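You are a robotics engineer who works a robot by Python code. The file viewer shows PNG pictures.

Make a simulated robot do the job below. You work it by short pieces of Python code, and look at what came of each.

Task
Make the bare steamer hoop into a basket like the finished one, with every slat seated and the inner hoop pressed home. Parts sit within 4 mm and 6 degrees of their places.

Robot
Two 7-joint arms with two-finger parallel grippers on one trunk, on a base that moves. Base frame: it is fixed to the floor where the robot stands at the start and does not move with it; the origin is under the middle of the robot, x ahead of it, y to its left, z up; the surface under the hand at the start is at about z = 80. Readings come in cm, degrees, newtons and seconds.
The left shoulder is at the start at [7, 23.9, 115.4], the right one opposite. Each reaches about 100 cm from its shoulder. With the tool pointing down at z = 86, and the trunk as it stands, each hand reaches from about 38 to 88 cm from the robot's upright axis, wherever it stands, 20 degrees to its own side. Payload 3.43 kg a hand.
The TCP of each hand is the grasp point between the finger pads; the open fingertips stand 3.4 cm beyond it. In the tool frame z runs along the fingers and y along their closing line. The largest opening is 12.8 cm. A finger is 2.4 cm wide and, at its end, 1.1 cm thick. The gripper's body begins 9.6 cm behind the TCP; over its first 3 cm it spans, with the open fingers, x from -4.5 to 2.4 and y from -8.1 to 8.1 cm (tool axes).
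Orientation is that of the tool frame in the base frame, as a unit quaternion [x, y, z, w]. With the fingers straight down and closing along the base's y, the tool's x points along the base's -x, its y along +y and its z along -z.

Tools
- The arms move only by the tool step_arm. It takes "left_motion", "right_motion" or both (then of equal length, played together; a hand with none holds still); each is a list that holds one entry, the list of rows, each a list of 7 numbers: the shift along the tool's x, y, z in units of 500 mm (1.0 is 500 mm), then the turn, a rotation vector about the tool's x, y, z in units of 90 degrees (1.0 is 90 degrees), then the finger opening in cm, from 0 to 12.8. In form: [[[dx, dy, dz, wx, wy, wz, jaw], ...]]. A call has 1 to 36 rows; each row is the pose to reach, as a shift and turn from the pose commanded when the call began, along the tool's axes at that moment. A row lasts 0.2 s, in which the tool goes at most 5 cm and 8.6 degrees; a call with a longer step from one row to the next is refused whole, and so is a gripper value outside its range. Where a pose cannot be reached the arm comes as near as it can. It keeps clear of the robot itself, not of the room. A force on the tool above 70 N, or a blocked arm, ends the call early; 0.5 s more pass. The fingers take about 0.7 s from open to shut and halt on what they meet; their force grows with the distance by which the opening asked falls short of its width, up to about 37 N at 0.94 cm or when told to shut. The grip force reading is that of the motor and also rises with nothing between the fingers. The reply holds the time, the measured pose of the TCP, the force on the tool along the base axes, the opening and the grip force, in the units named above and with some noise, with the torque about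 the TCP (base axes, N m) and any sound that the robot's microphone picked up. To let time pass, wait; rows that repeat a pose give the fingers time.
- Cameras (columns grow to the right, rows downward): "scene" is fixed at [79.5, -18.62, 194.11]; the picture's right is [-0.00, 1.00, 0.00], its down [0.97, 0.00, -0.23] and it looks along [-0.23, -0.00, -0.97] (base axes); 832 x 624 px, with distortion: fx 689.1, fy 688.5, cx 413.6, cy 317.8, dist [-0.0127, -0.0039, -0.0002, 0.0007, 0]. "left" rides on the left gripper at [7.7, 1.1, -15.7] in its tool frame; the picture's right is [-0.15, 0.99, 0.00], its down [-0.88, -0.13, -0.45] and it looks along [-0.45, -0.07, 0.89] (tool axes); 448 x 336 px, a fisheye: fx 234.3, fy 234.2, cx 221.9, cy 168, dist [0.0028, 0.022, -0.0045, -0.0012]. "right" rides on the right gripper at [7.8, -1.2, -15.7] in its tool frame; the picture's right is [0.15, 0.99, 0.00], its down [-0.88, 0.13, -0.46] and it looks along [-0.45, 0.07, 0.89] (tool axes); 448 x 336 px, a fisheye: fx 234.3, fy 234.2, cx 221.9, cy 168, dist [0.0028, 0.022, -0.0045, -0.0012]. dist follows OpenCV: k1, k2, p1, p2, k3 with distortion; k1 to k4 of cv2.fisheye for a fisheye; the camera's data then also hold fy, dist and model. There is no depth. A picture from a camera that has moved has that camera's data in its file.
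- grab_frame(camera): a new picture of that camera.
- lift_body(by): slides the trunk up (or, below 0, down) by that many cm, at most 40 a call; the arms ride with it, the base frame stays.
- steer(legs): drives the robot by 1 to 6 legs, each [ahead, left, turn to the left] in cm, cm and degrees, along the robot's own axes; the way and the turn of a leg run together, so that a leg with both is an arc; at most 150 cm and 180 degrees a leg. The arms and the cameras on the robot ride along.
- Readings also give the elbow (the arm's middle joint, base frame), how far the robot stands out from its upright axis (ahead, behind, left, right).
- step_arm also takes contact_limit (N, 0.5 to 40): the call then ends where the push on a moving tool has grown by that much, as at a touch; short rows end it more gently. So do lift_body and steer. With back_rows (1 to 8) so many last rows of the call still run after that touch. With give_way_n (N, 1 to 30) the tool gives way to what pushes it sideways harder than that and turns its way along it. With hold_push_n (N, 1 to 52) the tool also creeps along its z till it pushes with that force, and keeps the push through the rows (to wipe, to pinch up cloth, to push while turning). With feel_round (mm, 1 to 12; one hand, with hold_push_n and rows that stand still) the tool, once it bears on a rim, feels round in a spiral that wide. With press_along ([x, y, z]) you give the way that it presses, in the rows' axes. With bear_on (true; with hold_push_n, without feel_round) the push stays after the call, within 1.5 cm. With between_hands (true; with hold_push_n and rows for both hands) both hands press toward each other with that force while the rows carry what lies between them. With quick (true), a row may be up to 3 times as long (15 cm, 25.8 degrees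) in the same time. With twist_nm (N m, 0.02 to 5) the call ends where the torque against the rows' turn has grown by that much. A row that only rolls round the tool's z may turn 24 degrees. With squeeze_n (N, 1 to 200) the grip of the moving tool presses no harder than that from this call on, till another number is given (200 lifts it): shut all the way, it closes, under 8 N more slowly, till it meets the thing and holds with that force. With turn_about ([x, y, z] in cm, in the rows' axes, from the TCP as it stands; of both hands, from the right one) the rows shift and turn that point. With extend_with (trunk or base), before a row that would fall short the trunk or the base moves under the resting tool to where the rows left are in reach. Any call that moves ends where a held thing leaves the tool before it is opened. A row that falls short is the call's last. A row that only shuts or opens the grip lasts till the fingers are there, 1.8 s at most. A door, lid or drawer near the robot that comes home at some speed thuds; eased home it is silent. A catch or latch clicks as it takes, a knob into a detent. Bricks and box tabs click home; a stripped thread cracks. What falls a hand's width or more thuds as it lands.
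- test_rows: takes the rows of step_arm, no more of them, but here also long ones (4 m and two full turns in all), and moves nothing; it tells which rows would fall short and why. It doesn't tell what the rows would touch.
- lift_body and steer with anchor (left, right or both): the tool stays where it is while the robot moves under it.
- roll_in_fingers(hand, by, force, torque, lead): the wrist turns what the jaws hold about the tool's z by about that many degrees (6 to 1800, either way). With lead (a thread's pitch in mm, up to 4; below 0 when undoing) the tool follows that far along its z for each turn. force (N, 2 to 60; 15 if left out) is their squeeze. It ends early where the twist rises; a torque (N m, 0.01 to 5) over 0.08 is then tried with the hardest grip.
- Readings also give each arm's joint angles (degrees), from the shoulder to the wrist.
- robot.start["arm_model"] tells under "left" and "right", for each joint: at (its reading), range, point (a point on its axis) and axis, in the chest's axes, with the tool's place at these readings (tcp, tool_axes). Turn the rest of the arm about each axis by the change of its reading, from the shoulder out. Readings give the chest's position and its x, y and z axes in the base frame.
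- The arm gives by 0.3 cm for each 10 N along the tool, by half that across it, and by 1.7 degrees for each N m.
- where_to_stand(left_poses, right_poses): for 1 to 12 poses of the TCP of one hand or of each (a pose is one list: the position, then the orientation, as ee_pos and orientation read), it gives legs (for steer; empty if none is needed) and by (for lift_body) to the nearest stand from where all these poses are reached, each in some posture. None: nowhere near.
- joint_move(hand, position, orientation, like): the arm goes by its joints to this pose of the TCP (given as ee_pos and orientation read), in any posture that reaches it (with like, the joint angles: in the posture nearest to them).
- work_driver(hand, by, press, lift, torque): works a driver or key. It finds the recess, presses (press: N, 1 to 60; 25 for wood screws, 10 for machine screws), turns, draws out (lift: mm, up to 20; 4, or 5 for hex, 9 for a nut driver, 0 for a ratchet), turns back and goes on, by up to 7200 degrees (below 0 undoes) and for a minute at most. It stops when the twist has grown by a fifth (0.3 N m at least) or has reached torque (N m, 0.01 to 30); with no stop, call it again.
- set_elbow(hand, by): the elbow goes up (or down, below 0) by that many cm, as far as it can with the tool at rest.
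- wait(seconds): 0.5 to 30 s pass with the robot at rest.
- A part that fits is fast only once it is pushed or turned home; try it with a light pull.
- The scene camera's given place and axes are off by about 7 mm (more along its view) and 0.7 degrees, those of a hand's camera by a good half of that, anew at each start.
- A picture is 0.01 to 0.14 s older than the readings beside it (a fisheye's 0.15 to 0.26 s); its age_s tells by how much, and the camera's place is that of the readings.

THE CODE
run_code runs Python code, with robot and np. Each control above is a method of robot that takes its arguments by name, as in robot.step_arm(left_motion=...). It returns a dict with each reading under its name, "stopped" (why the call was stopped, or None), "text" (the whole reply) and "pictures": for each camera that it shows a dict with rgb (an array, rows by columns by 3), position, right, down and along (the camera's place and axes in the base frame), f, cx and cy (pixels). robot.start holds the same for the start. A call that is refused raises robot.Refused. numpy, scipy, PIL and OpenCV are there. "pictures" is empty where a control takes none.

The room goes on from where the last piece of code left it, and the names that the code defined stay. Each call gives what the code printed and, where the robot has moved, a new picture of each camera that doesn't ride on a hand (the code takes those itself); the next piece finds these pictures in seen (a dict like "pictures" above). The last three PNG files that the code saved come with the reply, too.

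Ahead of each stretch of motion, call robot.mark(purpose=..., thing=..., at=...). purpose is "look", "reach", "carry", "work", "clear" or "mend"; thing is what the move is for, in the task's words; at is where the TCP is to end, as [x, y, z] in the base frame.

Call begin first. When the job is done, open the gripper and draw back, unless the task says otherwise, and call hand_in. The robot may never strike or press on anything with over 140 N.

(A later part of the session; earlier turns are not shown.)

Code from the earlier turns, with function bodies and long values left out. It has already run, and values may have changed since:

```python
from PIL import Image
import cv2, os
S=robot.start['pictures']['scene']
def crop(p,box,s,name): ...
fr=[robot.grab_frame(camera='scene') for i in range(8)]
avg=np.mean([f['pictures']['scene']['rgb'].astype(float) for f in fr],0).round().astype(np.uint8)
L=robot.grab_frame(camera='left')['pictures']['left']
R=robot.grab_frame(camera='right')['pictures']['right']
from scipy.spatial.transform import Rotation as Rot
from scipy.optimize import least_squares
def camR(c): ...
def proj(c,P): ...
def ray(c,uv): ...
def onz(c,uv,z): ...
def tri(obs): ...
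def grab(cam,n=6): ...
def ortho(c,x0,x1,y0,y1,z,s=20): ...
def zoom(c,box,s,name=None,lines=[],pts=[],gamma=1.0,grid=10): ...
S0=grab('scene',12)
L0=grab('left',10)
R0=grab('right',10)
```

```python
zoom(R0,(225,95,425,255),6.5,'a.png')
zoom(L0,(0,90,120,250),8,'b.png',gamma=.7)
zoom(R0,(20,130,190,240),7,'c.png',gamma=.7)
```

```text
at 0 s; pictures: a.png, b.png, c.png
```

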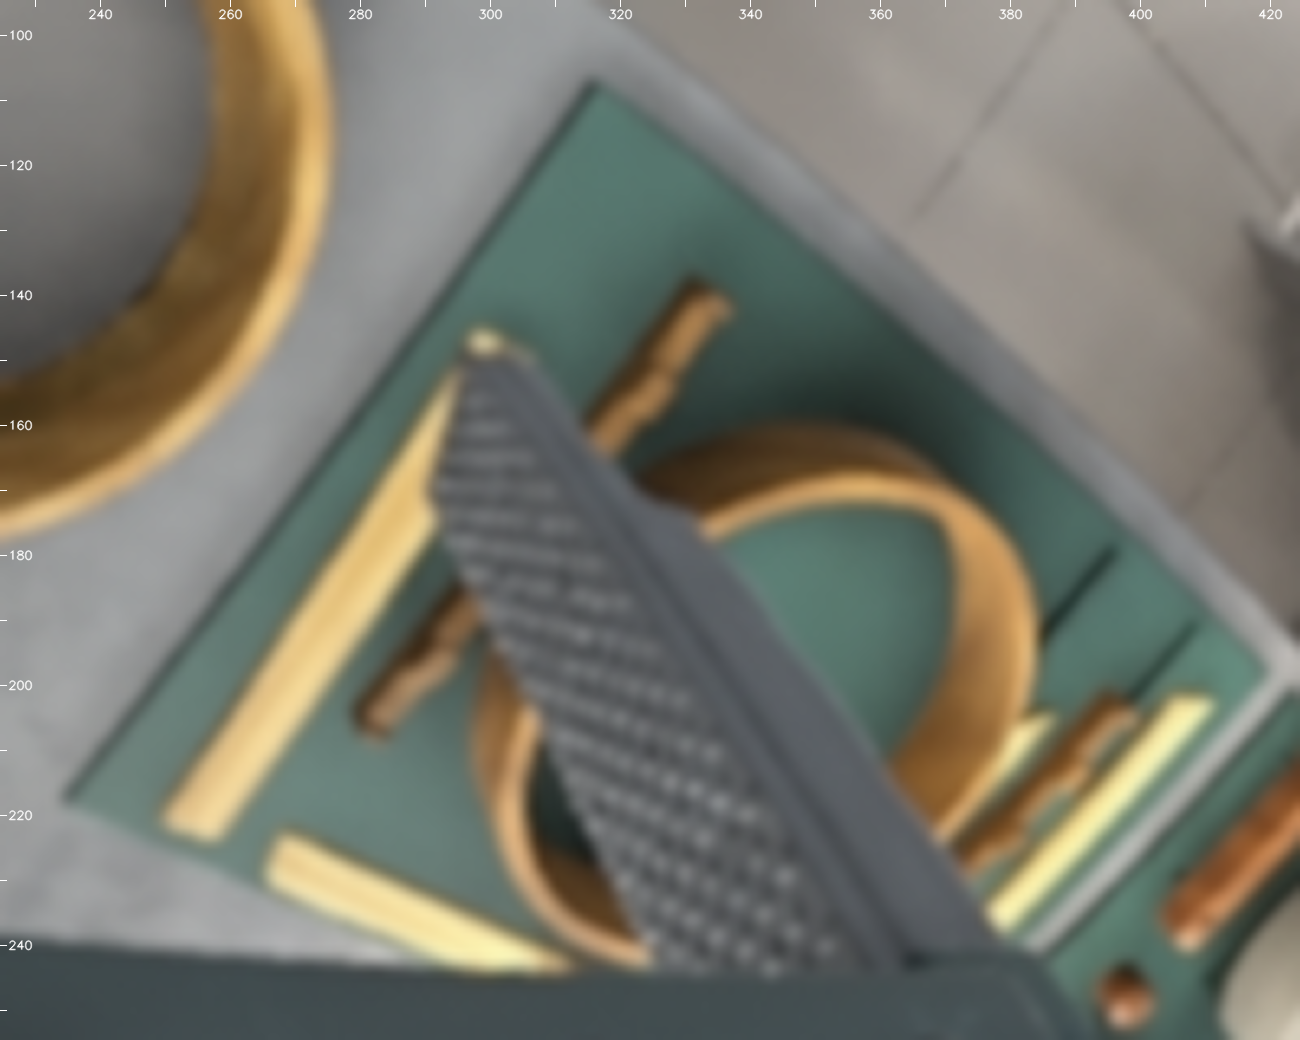

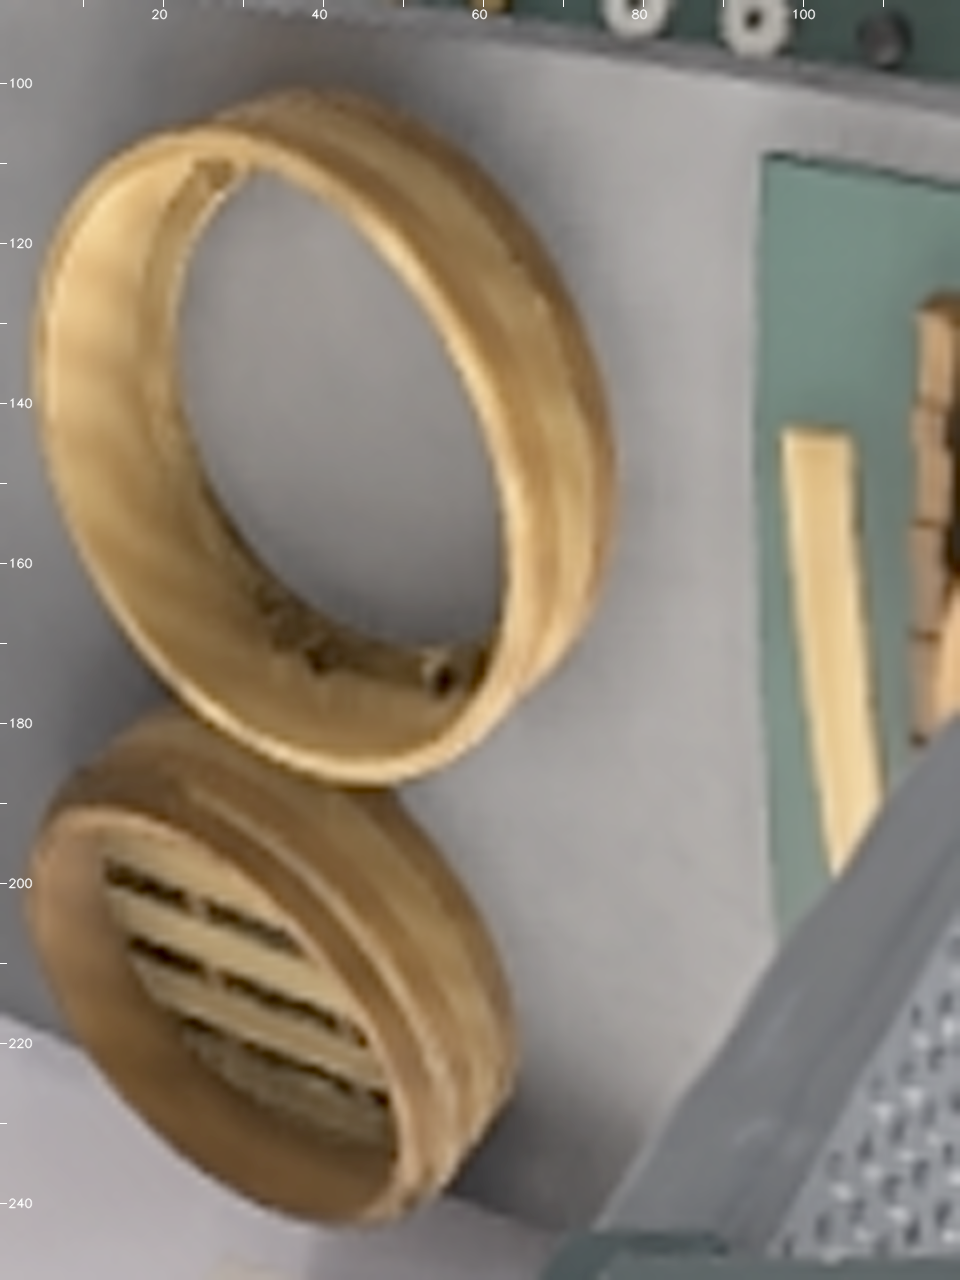

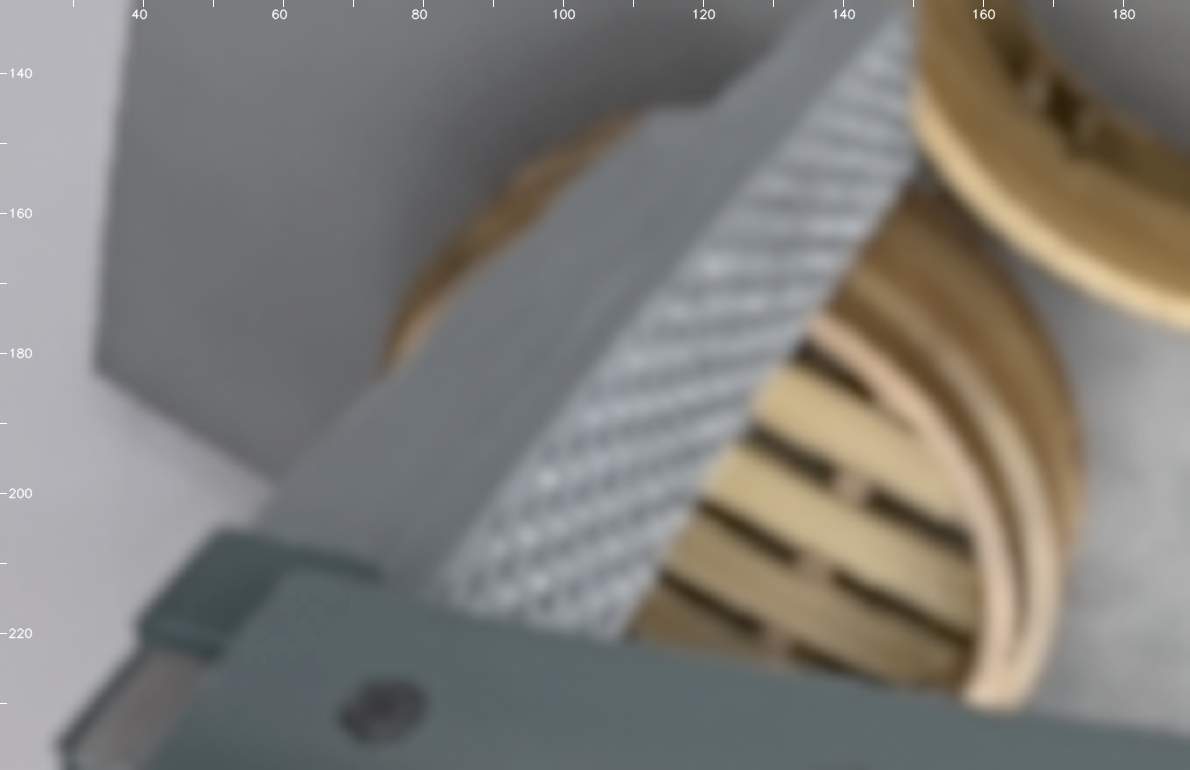

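```python
def uz(box,s): return lambda X,Y: np.array([box[0]+(X+.5)/s-.5,box[1]+(Y+.5)/s-.5])
sa=uz((350,280),5.5); sb=uz((530,350),6); lc=uz((85,100),6); ra=uz((225,95),6.5)
obs={
'matNW':{'S':sa(458,45),'L':lc(63,56),'R':ra(594,81)},
'matSW':{'S':sa(53,1004),'R':ra(63,800)},
'matNE':{'S':sb(1033,260),'L':lc(1210,293),'R':ra(1271,672)},
'lg0':{'S':sa(391,307),'L':lc(77,262)},
'lg1':{'S':sa(467,332),'L':lc(130,266)},
'lg2':{'S':sa(253,1025),'R':ra(217,843)},
'lg3':{'S':sa(174,998),'R':ra(163,824)},
'mA0':{'S':sa(341,1004),'R':ra(284,832)},
'mA1':{'S':sa(1017,1294),'L':lc(629,764)},
'mA2':{'S':sa(958,1360),'L':lc(610,789)},
'mA3':{'S':sa(339,1093),'R':ra(264,880)},
'sA0':{'S':sb(529,351),'L':lc(877,408),'R':ra(1057,713)},
'sA1':{'S':sb(416,410),'L':lc(804,452)},
'sA2':{'S':sb(281,825),'L':lc(751,672)},
'sA3':{'S':sb(339,956),'L':lc(794,727)},
'mB0':{'S':sb(798,314),'L':lc(1053,357),'R':ra(1174,697)},
'mB1':{'S':sb(901,310),'L':lc(1121,349),'R':ra(1217,700)},
'mB2':{'S':sb(665,1055),'L':lc(976,746)},
'mB3':{'S':sb(586,987),'L':lc(934,722)},
'sB0':{'S':sb(89,1023),'L':lc(655,779)},
'tabSW':{'S':np.array([8,458.]),'R':np.array([33,182.6])},
}
C0={'S':S0,'L':L0,'R':R0}
P0={}
for k,o in obs.items():
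    P,res=tri([(C0[c],uv) for c,uv in o.items()]); P0[k]=P; print(k,P,res)
def adj(c,d):
    R=camR(c); c2=dict(c); c2['position']=c['position']+np.asarray(d[:3])@R
    R2=Rot.from_rotvec(np.radians(d[3:6])).as_matrix().T@R
    c2['right'],c2['down'],c2['along']=R2; return c2
names=list(obs)
def resf(x):
    cs={k:adj(C0[k],x[6*i:6*i+6]) for i,k in enumerate('SLR')}
    P=x[18:].reshape(-1,3); r=[]
    for j,k in enumerate(names):
        for c,uv in obs[k].items(): r+=list((proj(cs[c],P[j])-uv)/.5)
    r+=list(x[:6]/[.4,.4,.7,.4,.4,.4]); r+=list(x[6:18]/.25)
    zs=np.array([P[j,2] for j,k in enumerate(names) if k[:2] in('lg','mA','sA','mB')]); r+=list((zs-zs.mean())/.05)
    zs=P[:3,2]; r+=list((zs-zs.mean())/.05)
    return np.array(r)
sol=least_squares(resf,np.r_[np.zeros(18),np.ravel([P0[k] for k in names])])
print(sol.x[:18].reshape(3,6),sol.cost)
for k,P in zip(names,sol.x[18:].reshape(-1,3)): print(k,P)
D={k:sol.x[6*i:6*i+6] for i,k in enumerate('SLR')}
```

```text
matNW [ 47.49 -16.09  80.9 ] [array([-4.1,  0.7]), array([ 0.7, -1.9]), array([2.1, 2.1])]
matSW [ 76.68 -27.84  80.41] [array([-2.6,  0.8]), array([ 1.8, -0.3])]
matNE [65.09 28.04 81.12] [array([-4.5, -1.5]), array([ 2.9, -0.3]), array([-0.4,  1.1])]
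lg0 [ 56.04 -17.52  82.84] [array([-0.2, -0.3]), array([0.2, 0.1])]
lg1 [ 56.74 -15.24  82.58] [array([-0.2, -0.3]), array([0.2, 0.2])]
lg2 [ 77.31 -21.87  81.32] [array([-2.2,  0.9]), array([ 1.5, -0.3])]
lg3 [ 76.53 -24.17  81.44] [array([-2.2,  0.8]), array([ 1.5, -0.3])]
mA0 [ 76.71 -19.3   81.02] [array([-2.2,  1. ]), array([ 1.5, -0.3])]
mA1 [84.49  0.03 82.42] [array([-1.5, -1. ]), array([0.9, 0.4])]
mA2 [86.39 -1.52 81.84] [array([-0.9, -0.6]), array([0.5, 0.3])]
mA3 [ 79.26 -19.39  80.97] [array([-2.4,  1.1]), array([ 1.6, -0.3])]
sA0 [67.81 13.99 81.79] [array([-3.5, -0.6]), array([ 1.8, -0.5]), array([0.3, 0.9])]
sA1 [69.34 10.81 82.46] [array([-2.6, -1.4]), array([1.7, 0.8])]
sA2 [80.2   6.72 82.09] [array([-2.5, -1.4]), array([1.5, 0.7])]
sA3 [83.56  8.08 82.13] [array([-2.4, -1.2]), array([1.3, 0.6])]
mB0 [66.69 21.34 81.57] [array([-4.2, -1.1]), array([ 2.5, -0.6]), array([-0.1,  1.2])]
mB1 [66.55 24.07 81.87] [array([-4.1, -1.5]), array([ 2.6, -0.7]), array([-0.4,  1.4])]
mB2 [86.06 16.32 82.12] [array([-3.2, -1.2]), array([1.7, 0.6])]
mB3 [84.37 14.48 81.99] [array([-2.8, -1.1]), array([1.5, 0.6])]
sB0 [85.18  1.32 82.97] [array([-2.4, -1.4]), array([1.4, 0.6])]
tabSW [ 75.95 -84.78  80.91] [array([-2.3, -1.3]), array([1.2, 0.5])]
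[[-0.09  0.02  0.11 -0.07 -0.62 -0.32]
 [-0.04 -0.08 -0.38  0.11 -0.15  0.13]
 [ 0.01  0.09  0.36 -0.01 -0.27  0.07]] 14.926365310062664
matNW [ 47.49 -16.82  80.69]
matSW [ 76.75 -28.57  80.68]
matNE [65.1  27.43 80.7 ]
lg0 [ 55.97 -18.81  81.42]
lg1 [ 56.7  -16.45  81.41]
lg2 [ 77.34 -22.65  81.42]
lg3 [ 76.61 -24.94  81.43]
mA0 [ 76.68 -20.12  81.41]
mA1 [84.69 -0.72 81.43]
mA2 [86.49 -2.37 81.4 ]
mA3 [ 79.21 -20.18  81.4 ]
sA0 [67.82 13.33 81.42]
sA1 [69.4  10.17 81.42]
sA2 [80.32  6.04 81.41]
sA3 [83.68  7.43 81.42]
mB0 [66.69 20.65 81.4 ]
mB1 [66.59 23.46 81.43]
mB2 [86.13 15.78 81.42]
mB3 [84.41 13.86 81.41]
sB0 [85.37  0.63 82.29]
tabSW [ 76.75 -86.48  79.88]
at 0 s; pictures: none, as the robot has not moved
```

```python
Sc=adj(S0,D['S']);Lc=adj(L0,D['L']);Rc=adj(R0,D['R'])
PP=dict(zip(names,sol.x[18:].reshape(-1,3)))
def circ(c,r,z,a0=0,a1=360,n=181):
    a=np.radians(np.linspace(a0,a1,n)); return np.stack([c[0]+r*np.cos(a),c[1]+r*np.sin(a),np.full(n,z)],-1)
from scipy.ndimage import map_coordinates, gaussian_filter
def samp(img,uv):
    return map_coordinates(img,[uv[...,1],uv[...,0]],order=1,mode='nearest')
def yellow(c):
    r=c['rgb'].astype(float); return (r[...,0]-r[...,2])
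def gray(c): return c['rgb'].astype(float).mean(-1)
def edges(c,img,P,sign,rng=3,minstr=3):
    uv=proj(c,P); t=np.gradient(uv,axis=0); t/=np.linalg.norm(t,axis=1)[:,None]; n=np.stack([-t[:,1],t[:,0]],-1)
    s=np.arange(-rng,rng+.01,.1); im=gaussian_filter(img,.6)
    Q=uv[:,None]+n[:,None]*s[None,:,None]
    g=(samp(im,Q+.6*n[:,None])-samp(im,Q-.6*n[:,None]))
    g=np.abs(g) if sign==0 else g*sign
    i=g.argmax(1); ok=(i>0)&(i<len(s)-1)&(g.max(1)>minstr)
    return Q[np.arange(len(i)),i][ok]
def fitc(P):
    A=np.c_[2*P[:,:2],np.ones(len(P))]; x=np.linalg.lstsq(A,(P[:,:2]**2).sum(1),rcond=None)[0]
    x0=[x[0],x[1],np.sqrt(x[2]+x[0]**2+x[1]**2)]
    s=least_squares(lambda x:np.hypot(P[:,0]-x[0],P[:,1]-x[1])-x[2],x0,loss='soft_l1',f_scale=.03)
    return np.r_[s.x,np.std(s.fun)]
s1=uz((225,230),8); r1=uz((130,40),8); l1=uz((0,90),8)
topS=np.array([s1(*p) for p in [(50,660),(90,440),(250,210),(660,57),(1100,290),(1218,620),(150,1000),(640,1190),(1040,1020)]])
topR=np.array([r1(*p) for p in [(82,600),(170,310),(620,66),(1000,215),(1172,600),(1010,970),(640,1122),(250,980)]])
topL=np.array([l1(*p) for p in [(33,350),(80,175),(200,123),(375,787),(150,660),(530,560),(420,260)]])
for z in (85,86,86.5,87,87.5,88):
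    print(z,fitc(onz(Sc,topS,z)),fitc(onz(Rc,topR,z)),fitc(onz(Lc,topL,z)))
inS=np.array([s1(*p) for p in [(233,700),(290,480),(700,254),(1020,390),(1120,660),(300,930),(690,1110),(1040,940)]])
inR=np.array([r1(*p) for p in [(245,560),(330,310),(640,183),(900,280),(1030,560),(900,830),(640,936),(350,820)]])
for z in (80.2,81,82,83):
    print(z,fitc(onz(Sc,inS,z)),fitc(onz(Rc,inR,z)))
# inner hoop
ihS=np.array([sa(525,680),sa(900,316),sa(910,1084),sa(640,420),sa(640,960),sb(332,370),sb(190,100),sb(200,650)])
ihL=np.array([lc(*p) for p in [(193,440),(420,256),(600,310),(721,520),(640,670),(480,727),(270,310)]])
for z in (83.5,84,84.5,85,85.5,86):
    print(z,fitc(onz(Sc,ihS,z)),fitc(onz(Lc,ihL,z)))
im=ortho(Sc,35,100,-75,45,81.4,12)
for x in range(40,100,10): cv2.line(im,(0,(x-35)*12),(10,(x-35)*12),(255,0,0)); cv2.putText(im,str(x),(12,(x-35)*12+4),0,.5,(255,0,0))
for y in range(-70,45,10): cv2.line(im,((y+75)*12,0),((y+75)*12,10),(255,0,0)); cv2.putText(im,str(y),((y+75)*12-10,24),0,.5,(255,0,0))
Image.fromarray(im).save('a.png')
```

```text
85 [ 51.94 -37.98  11.97   0.18] [ 52.42 -37.8   12.25   0.07] [ 52.23 -39.02  12.26   0.13]
86 [ 52.19 -37.8   11.86   0.18] [ 52.14 -37.77  11.95   0.07] [ 52.02 -37.86  12.     0.13]
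86.5 [ 52.32 -37.71  11.81   0.18] [ 52.   -37.76  11.79   0.07] [ 51.91 -37.28  11.87   0.13]
87 [ 52.45 -37.62  11.75   0.18] [ 51.87 -37.74  11.64   0.07] [ 51.8  -36.71  11.74   0.13]
87.5 [ 52.57 -37.53  11.7    0.18] [ 51.73 -37.73  11.48   0.07] [ 51.7  -36.13  11.61   0.12]
88 [ 52.7  -37.45  11.64   0.17] [ 51.59 -37.71  11.33   0.07] [ 51.59 -35.55  11.48   0.12]
80.2 [ 52.12 -37.82   9.49   0.11] [ 52.2  -37.86   9.65   0.09]
81 [ 52.31 -37.69   9.42   0.11] [ 52.01 -37.83   9.48   0.09]
82 [ 52.55 -37.52   9.34   0.1 ] [ 51.77 -37.8    9.26   0.09]
83 [ 52.79 -37.35   9.26   0.1 ] [ 51.53 -37.78   9.05   0.09]
83.5 [67.68 -3.71 11.09  0.38] [69.02 -4.65 11.36  0.2 ]
84 [67.73 -3.78 11.04  0.38] [68.74 -4.44 11.24  0.19]
84.5 [67.78 -3.85 10.99  0.38] [68.46 -4.24 11.12  0.19]
85 [67.84 -3.91 10.94  0.37] [68.19 -4.03 11.    0.19]
85.5 [67.89 -3.98 10.89  0.37] [67.91 -3.83 10.89  0.19]
86 [67.94 -4.05 10.84  0.37] [67.64 -3.62 10.77  0.19]
at 0 s; pictures: a.png
```

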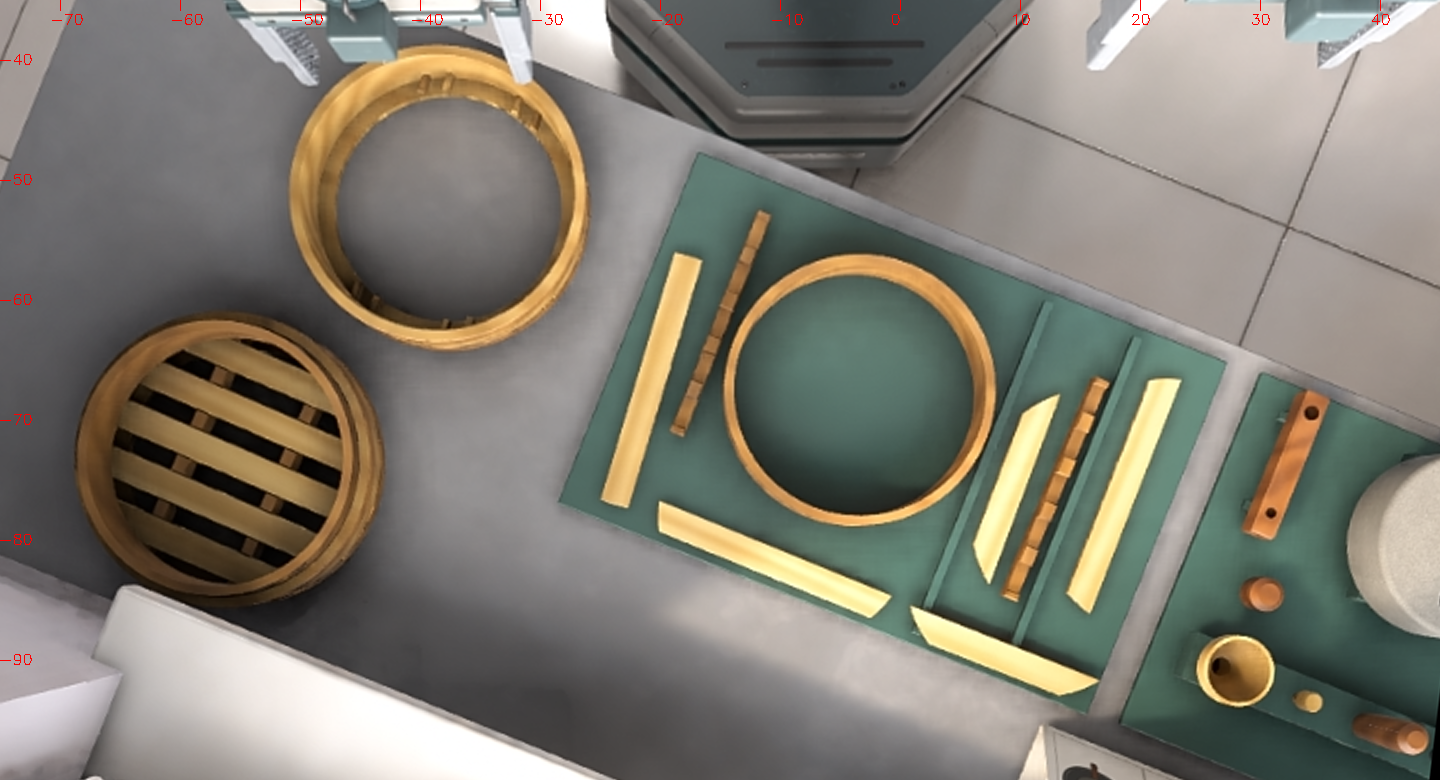

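```python
zoom(S0,(600,60,832,270),6,'a.png')
zoom(S0,(560,520,832,624),5.5,'b.png')
zoom(L0,(0,0,448,336),3.5,'c.png')
```

```text
at 0 s; pictures: a.png, b.png, c.png
```

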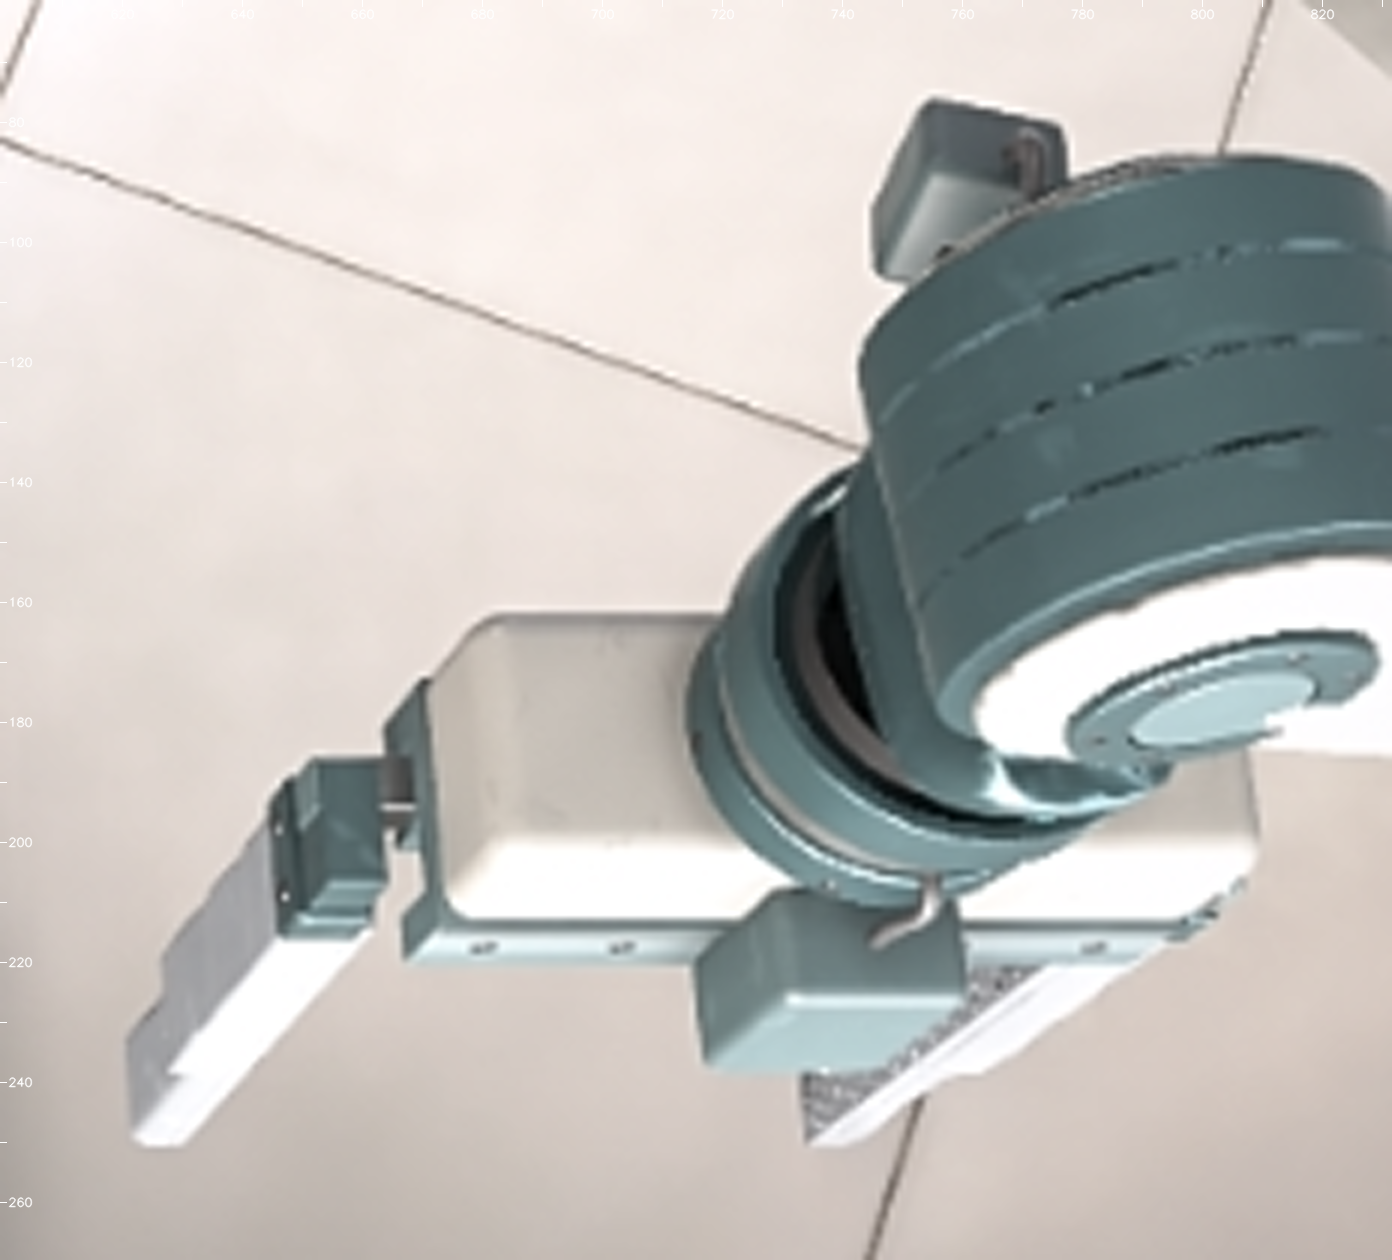

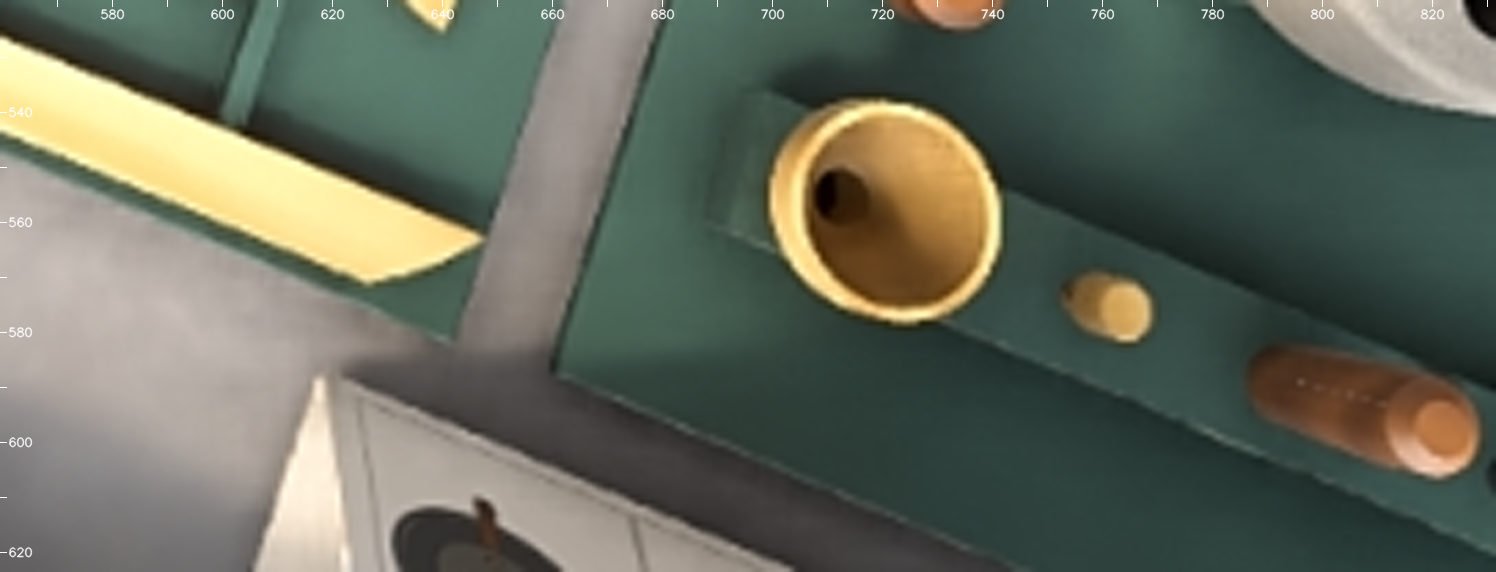

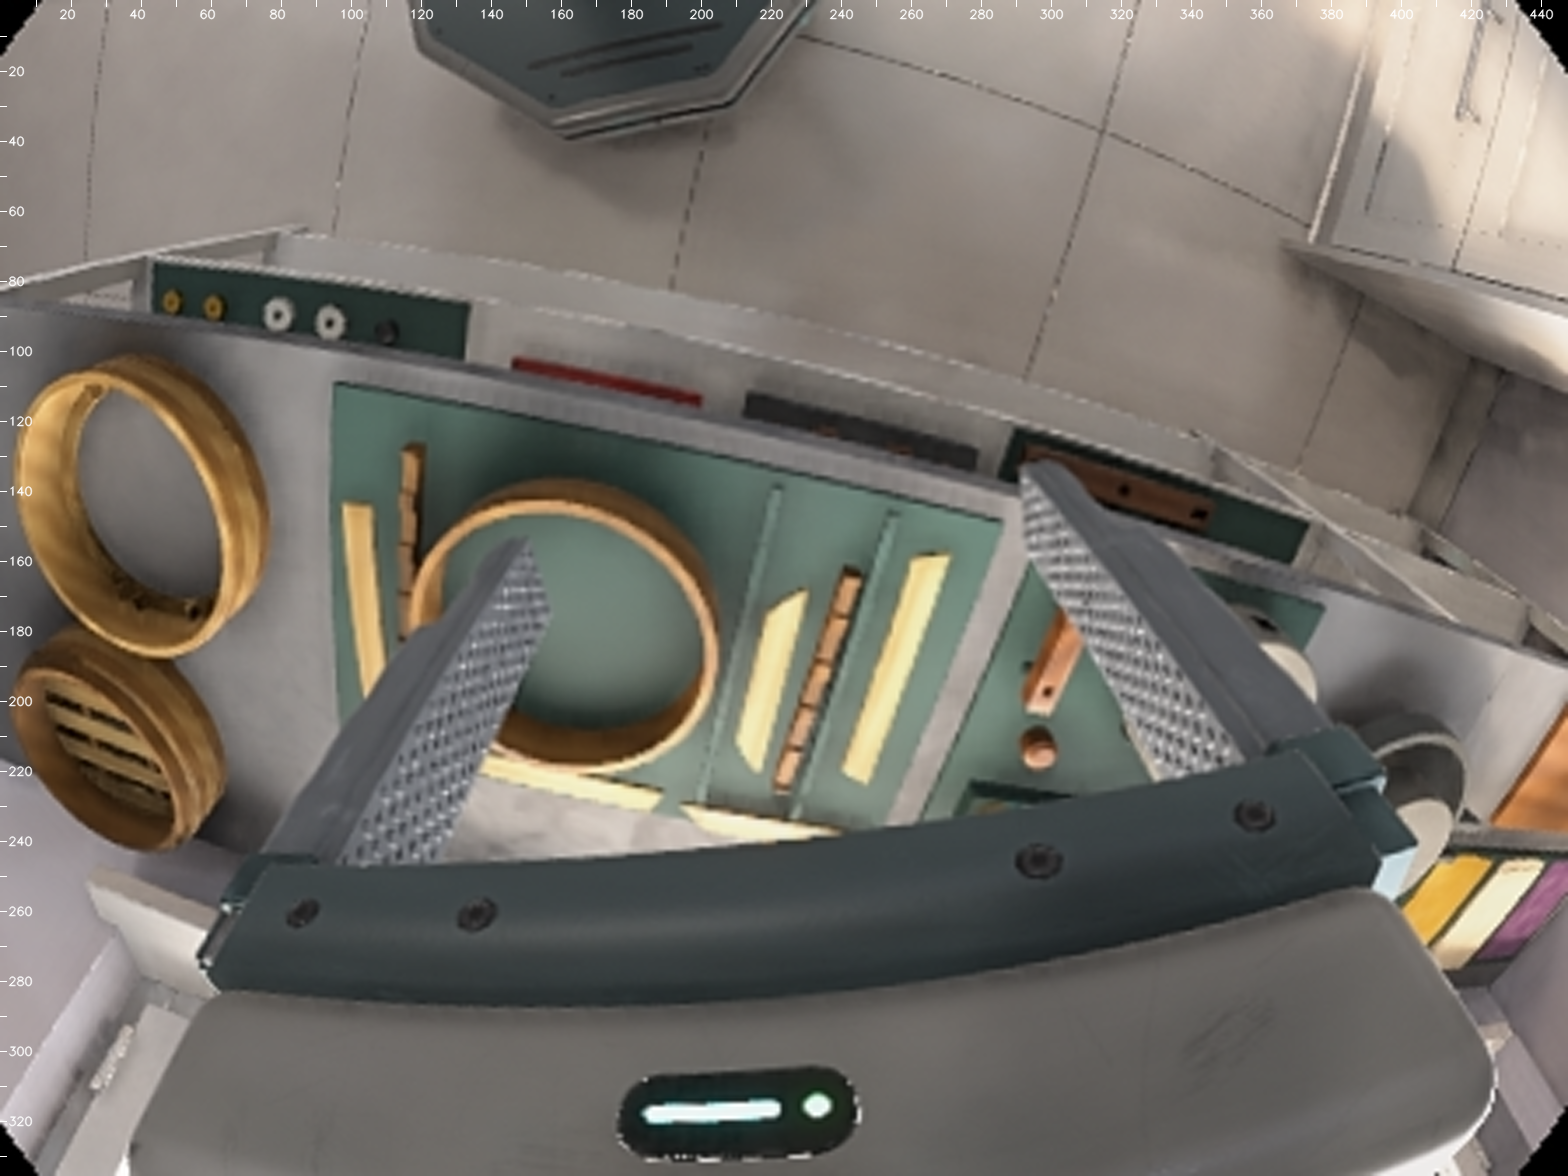

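```python
print('white',tri([(Sc,np.array([130,504.])),(Lc,np.array([26,250.]))]))
g=uz((600,60),6)
def onplane(c,uv,p,n):
    v=ray(c,uv); t=((np.asarray(p)-c['position'])@n)/(v@n); return c['position']+v*t[:,None]
print(onplane(Sc,[g(185,1145),g(138,1145),g(186,1076),g(168,1074),g(278,938),g(372,938),g(806,1143),g(855,1145),g(960,1076),g(985,1072)],[51.52,0,0],np.array([1,0,0.])))
def poseT(r,h): 
    T=np.eye(4); T[:3,:3]=Rot.from_quat(r[h+'_orientation']).as_matrix(); T[:3,3]=r[h+'_ee_pos']; return T
def app(T,P): return np.asarray(P,float)@T[:3,:3].T+T[:3,3]
def fingers(T,gap):
    out=[]
    for s in (-1,1):
        y=s*gap/2
        out.append((app(T,[[1.2,y,-8],[1.2,y,-4],[1.2,y,0],[1.2,y,3.4],[-1.2,y,3.4],[-1.2,y,0],[-1.2,y,-4],[-1.2,y,-8]]),(255,0,0)))
        out.append((app(T,[[1.2,y,3.4],[1.2,y+s*1.1,3.4],[1.2,y+s*1.1,0]]),(255,255,0)))
    return out
TL0=poseT(robot.start,'left');TR0=poseT(robot.start,'right')
a=zoom(L0,(90,120,370,240),5,lines=fingers(TL0,12.8));b=zoom(R0,(90,115,370,235),5,lines=fingers(TR0,12.8))
Image.fromarray(np.vstack([a,b])).save('a.png')
a=zoom(Sc,(610,190,790,260),8,lines=fingers(TL0,12.8));b=zoom(Sc,(195,190,375,260),8,lines=fingers(TR0,12.8))
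Image.fromarray(np.vstack([a,b])).save('b.png')
d=PP['matSW']-PP['matNW'];e=PP['matNE']-PP['matNW']
print(np.degrees(np.arctan2(d[1],d[0])),np.degrees(np.arctan2(e[1],e[0]))-90)
AN=-21.7
nv=np.array([np.cos(np.radians(AN)),np.sin(np.radians(AN)),0]);tv=np.array([-nv[1],nv[0],0]);zv=np.array([0,0,1.])
def W(n,t,z): return n*nv+t*tv+z*zv
def NT(P): P=np.asarray(P); return np.stack([P@nv,P@tv,P[...,2]],-1)
def orthoT(c,n0,n1,t0,t1,z,s=30,name=None,gamma=1,lines=[],step=2):
    ns=n0+np.arange(int((n1-n0)*s))/s; ts=t0+np.arange(int((t1-t0)*s))/s
    N,T=np.meshgrid(ns,ts,indexing='ij')
    uv=proj(c,N[...,None]*nv+T[...,None]*tv+z*zv).astype(np.float32)
    im=cv2.remap(c['rgb'],uv[...,0],uv[...,1],cv2.INTER_CUBIC)
    if gamma!=1: im=(255*(im/255.)**gamma).astype(np.uint8)
    for n in range(int(np.ceil(n0)),int(n1)+1):
        p=int(round((n-n0)*s)); cv2.line(im,(0,p),(8,p),(255,255,255))
        if n%step==0: cv2.putText(im,str(n),(10,p+4),0,.45,(255,255,255),1,cv2.LINE_AA)
    for t in range(int(np.ceil(t0)),int(t1)+1):
        p=int(round((t-t0)*s)); cv2.line(im,(p,0),(p,8),(255,255,255))
        if t%step==0: cv2.putText(im,str(t),(p-10,22),0,.45,(255,255,255),1,cv2.LINE_AA)
    for P,col in lines:
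        Q=NT(onz(c,proj(c,P),z)); q=np.stack([(Q[:,1]-t0)*s,(Q[:,0]-n0)*s],-1)
        cv2.polylines(im,[(q*16).astype(np.int32)],False,col,1,cv2.LINE_AA,4)
    if name: Image.fromarray(im).save(name)
    return im
orthoT(Sc,50,86,0,50,81.6,30,'c.png')
print('base front',NT(onz(Lc,[[162,40],[210,31],[119,15]],5)), 'shelf/legs',NT(onz(Lc,[[87,65],[341,123]],0)))
print('table edge',NT(onz(Sc,[[163,170],[350,245],[710,385]],80.2)))
```

```text
white (array([ 83.55, -60.23,  92.15]), [array([1.2, 1.7]), array([-0.7, -0.4])])
[[ 51.52   7.13 112.64]
 [ 51.52   6.16 112.62]
 [ 51.52   5.91 116.8 ]
 [ 51.52   5.53 116.9 ]
 [ 51.52   5.41 124.07]
 [ 51.52   7.09 124.1 ]
 [ 51.52  19.76 113.03]
 [ 51.52  20.82 112.93]
 [ 51.52  20.98 117.1 ]
 [ 51.52  21.36 117.34]]
-21.884834069253102 -21.70676338892727
base front [[ 30.23  -3.62   5.  ]
 [ 21.05  20.27   5.  ]
 [ 18.95 -30.94   5.  ]] shelf/legs [[ 49.71 -50.19   0.  ]
 [ 50.9  110.58   0.  ]]
table edge [[ 48.01 -51.28  80.2 ]
 [ 48.43 -14.35  80.2 ]
 [ 48.45  50.63  80.2 ]]
at 0 s; pictures: a.png, b.png, c.png
```

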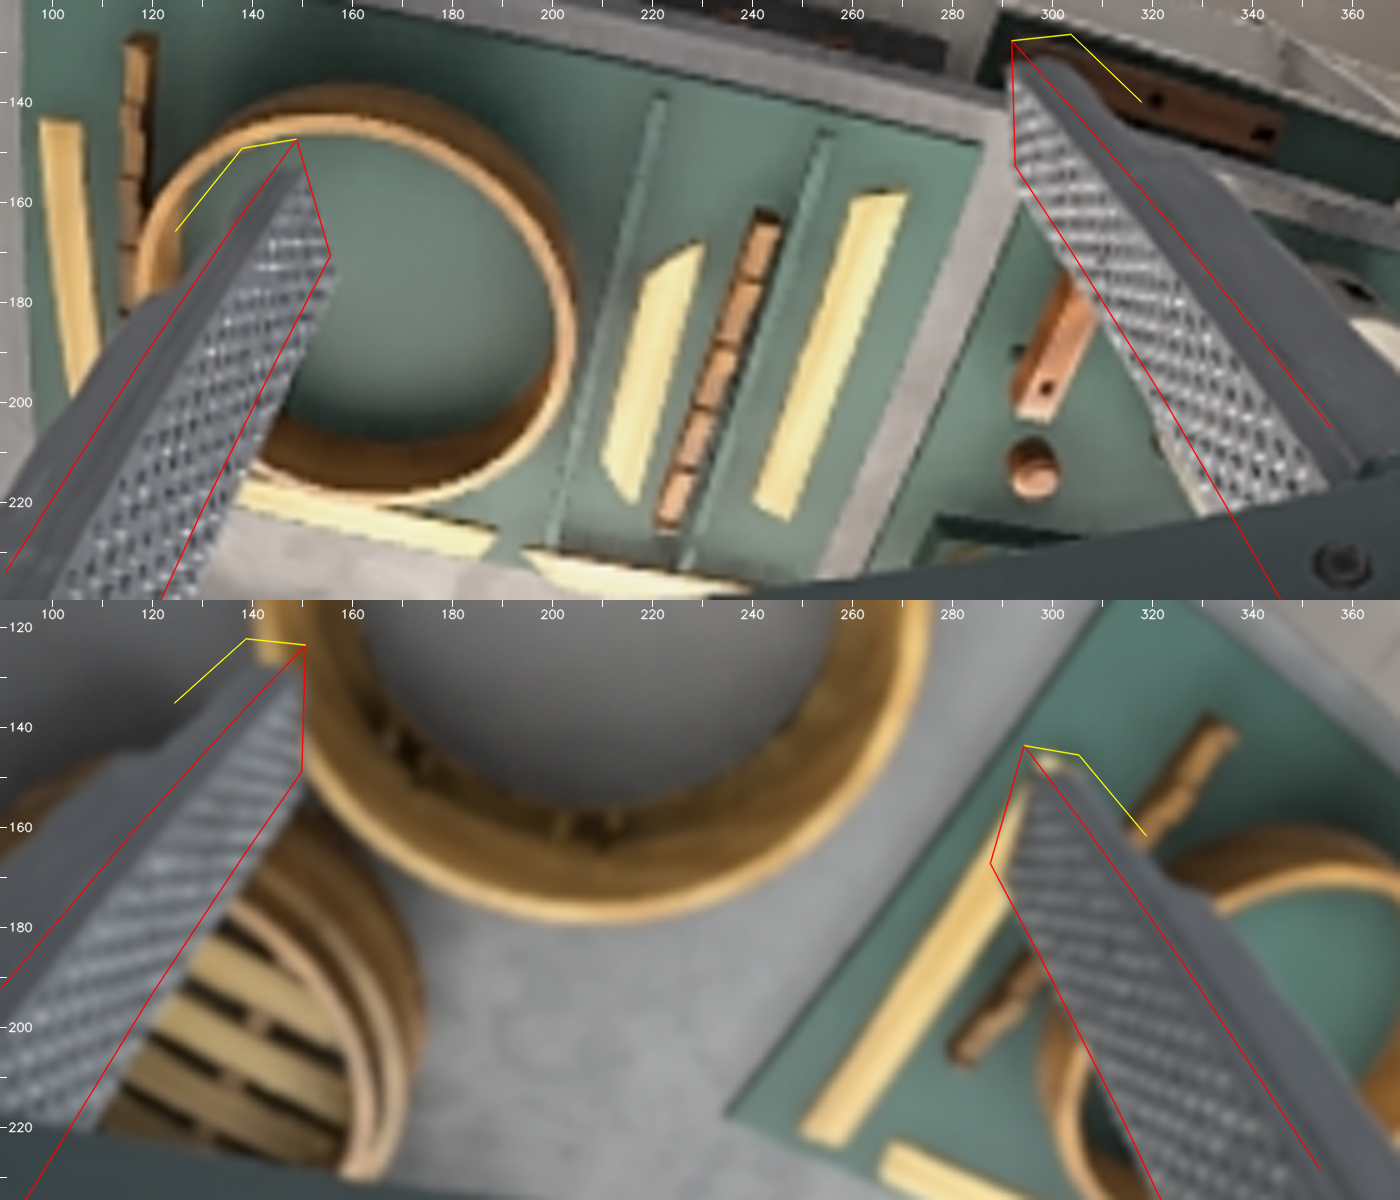

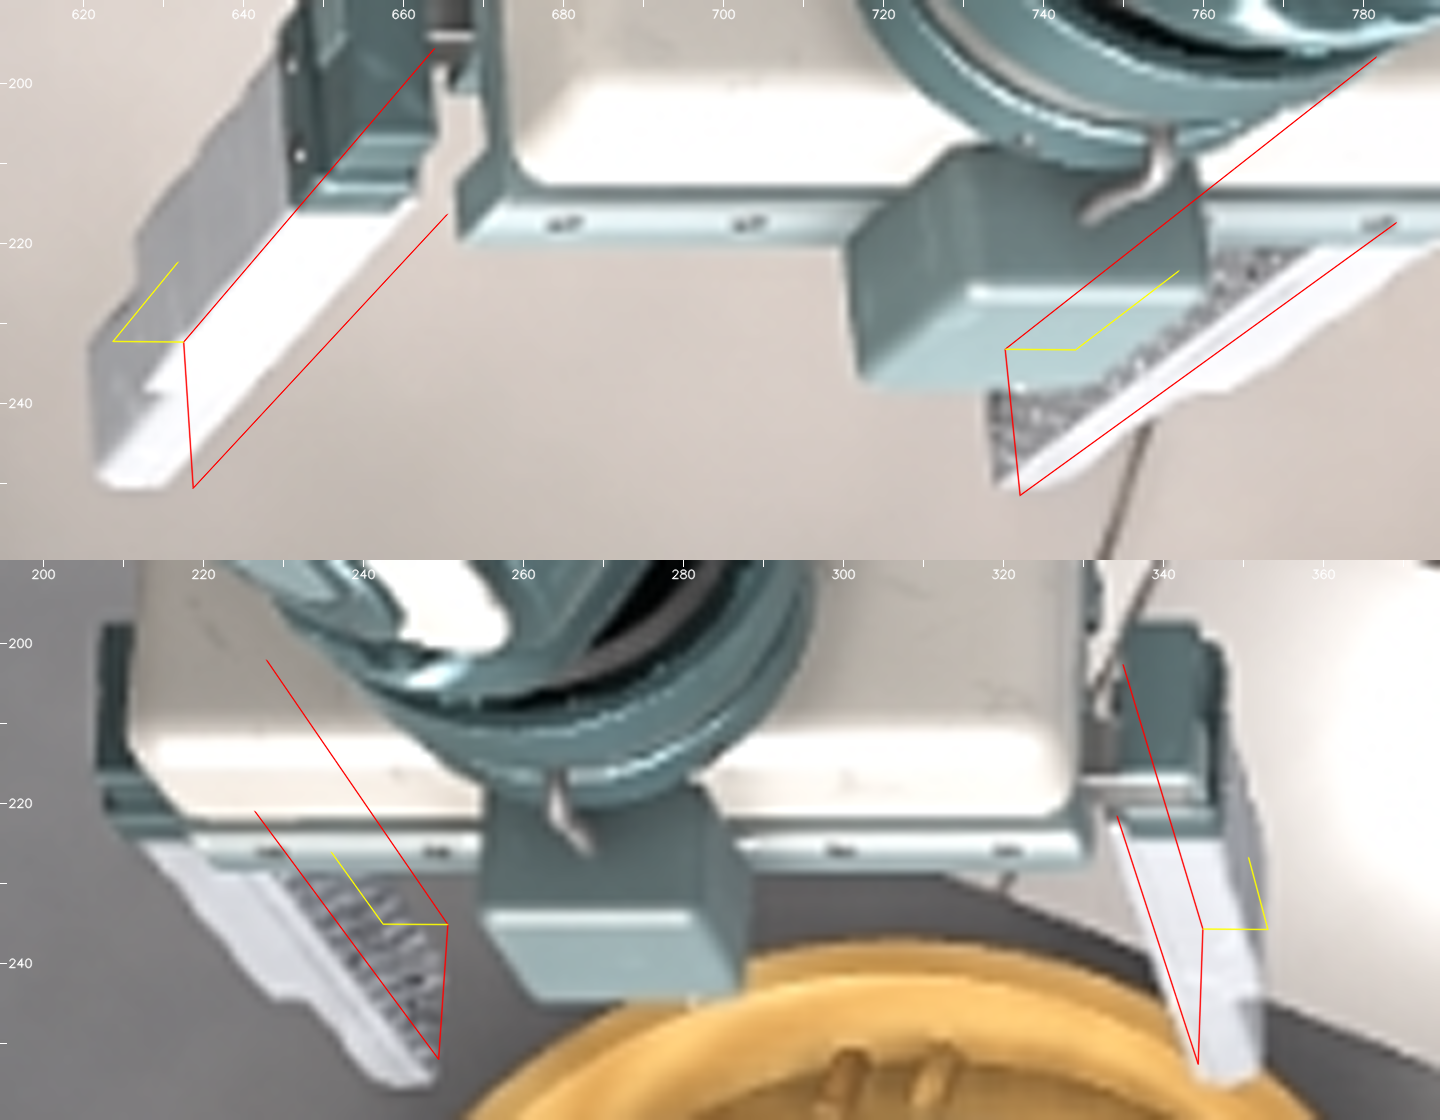

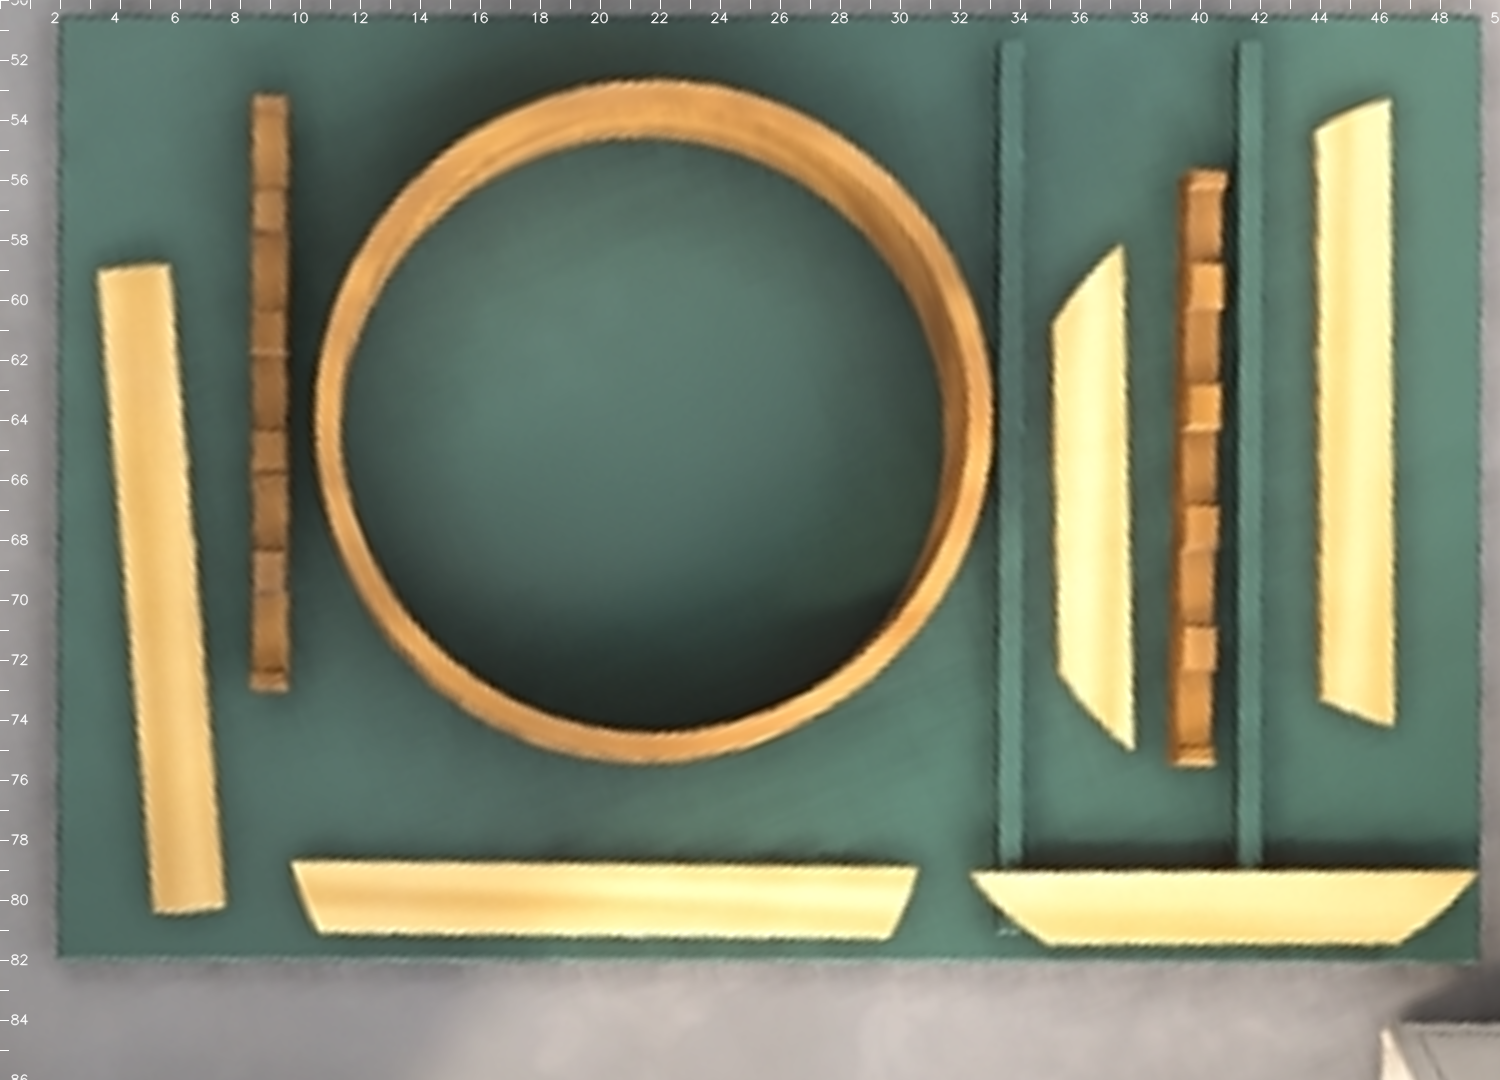

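```python
def Rdown(yaw): return Rot.from_euler('z',yaw,degrees=True).as_matrix()@np.diag([-1.,1,-1])
def q(yaw): return list(Rot.from_matrix(Rdown(yaw)).as_quat())
bn,bt=8,-6
Lp=[(57,9,84.3,0),(56.3,-19.8,85,0),(63.5,40,85,0),(69.6,5.4,84.2,5),(80,20,84.2,90),(80.2,40.7,85,90),(80.2,40.7,96,90),(66.5,36.4,84.2,180),(63.8,45.2,84.2,180),(54.4,-15.8,86,90),(70.4,-15.8,86,90),(54.4,-15.8,96,90)]
Rp=[(64.5,10.9,87.4,0),(64.5,10.9,97,0),(62.4,-26.4,89,0),(62.4,-26.4,97,0)]
f=lambda L:[[n-bn,t-bt,z]+q(y) for n,t,z,y in L]
print(robot.where_to_stand(left_poses=f(Lp))['text'])
print(robot.where_to_stand(right_poses=f(Rp))['text'])
def rows_to(T0,Ts,jaws):
    out=[]
    for T,j in zip(Ts,jaws):
        d=T0[:3,:3].T@(T[:3,3]-T0[:3,3])/50
        w=Rot.from_matrix(T0[:3,:3].T@T[:3,:3]).as_rotvec()/(np.pi/2)
        out.append([float(v) for v in (*d,*w,j)])
    return out
def mkT(p,yaw):
    T=np.eye(4);T[:3,:3]=Rdown(yaw);T[:3,3]=p;return T
seq=[(57,9,90,0),(56.3,-19.8,90,0),(63.5,40,90,0),(62,-15.8,90,90),(80.2,40.7,86,90),(70,-15.8,90,90),(63.8,45.2,85,178)]
print(robot.test_rows(left_motion=[rows_to(TL0,[mkT((n-bn,t-bt,z),y) for n,t,z,y in seq],[3]*9)])['text'])
a=orthoT(Sc,49,76,-29,-2,81.5,28,gamma=.7);b=orthoT(Rc,49,76,-29,-2,81.5,28,gamma=.7)
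Image.fromarray(np.hstack([a,b])).save('a.png')
orthoT(Sc,74,102,-39,-10,83.2,40,'b.png',gamma=.6)
```

```text
legs: [[7.5, 0.0, 0.0]]
by: 0.0
legs: [[0.0, 7.5, 0.0]]
by: 0.0
every row is in reach
at 0 s; pictures: scene, a.png, b.png
```

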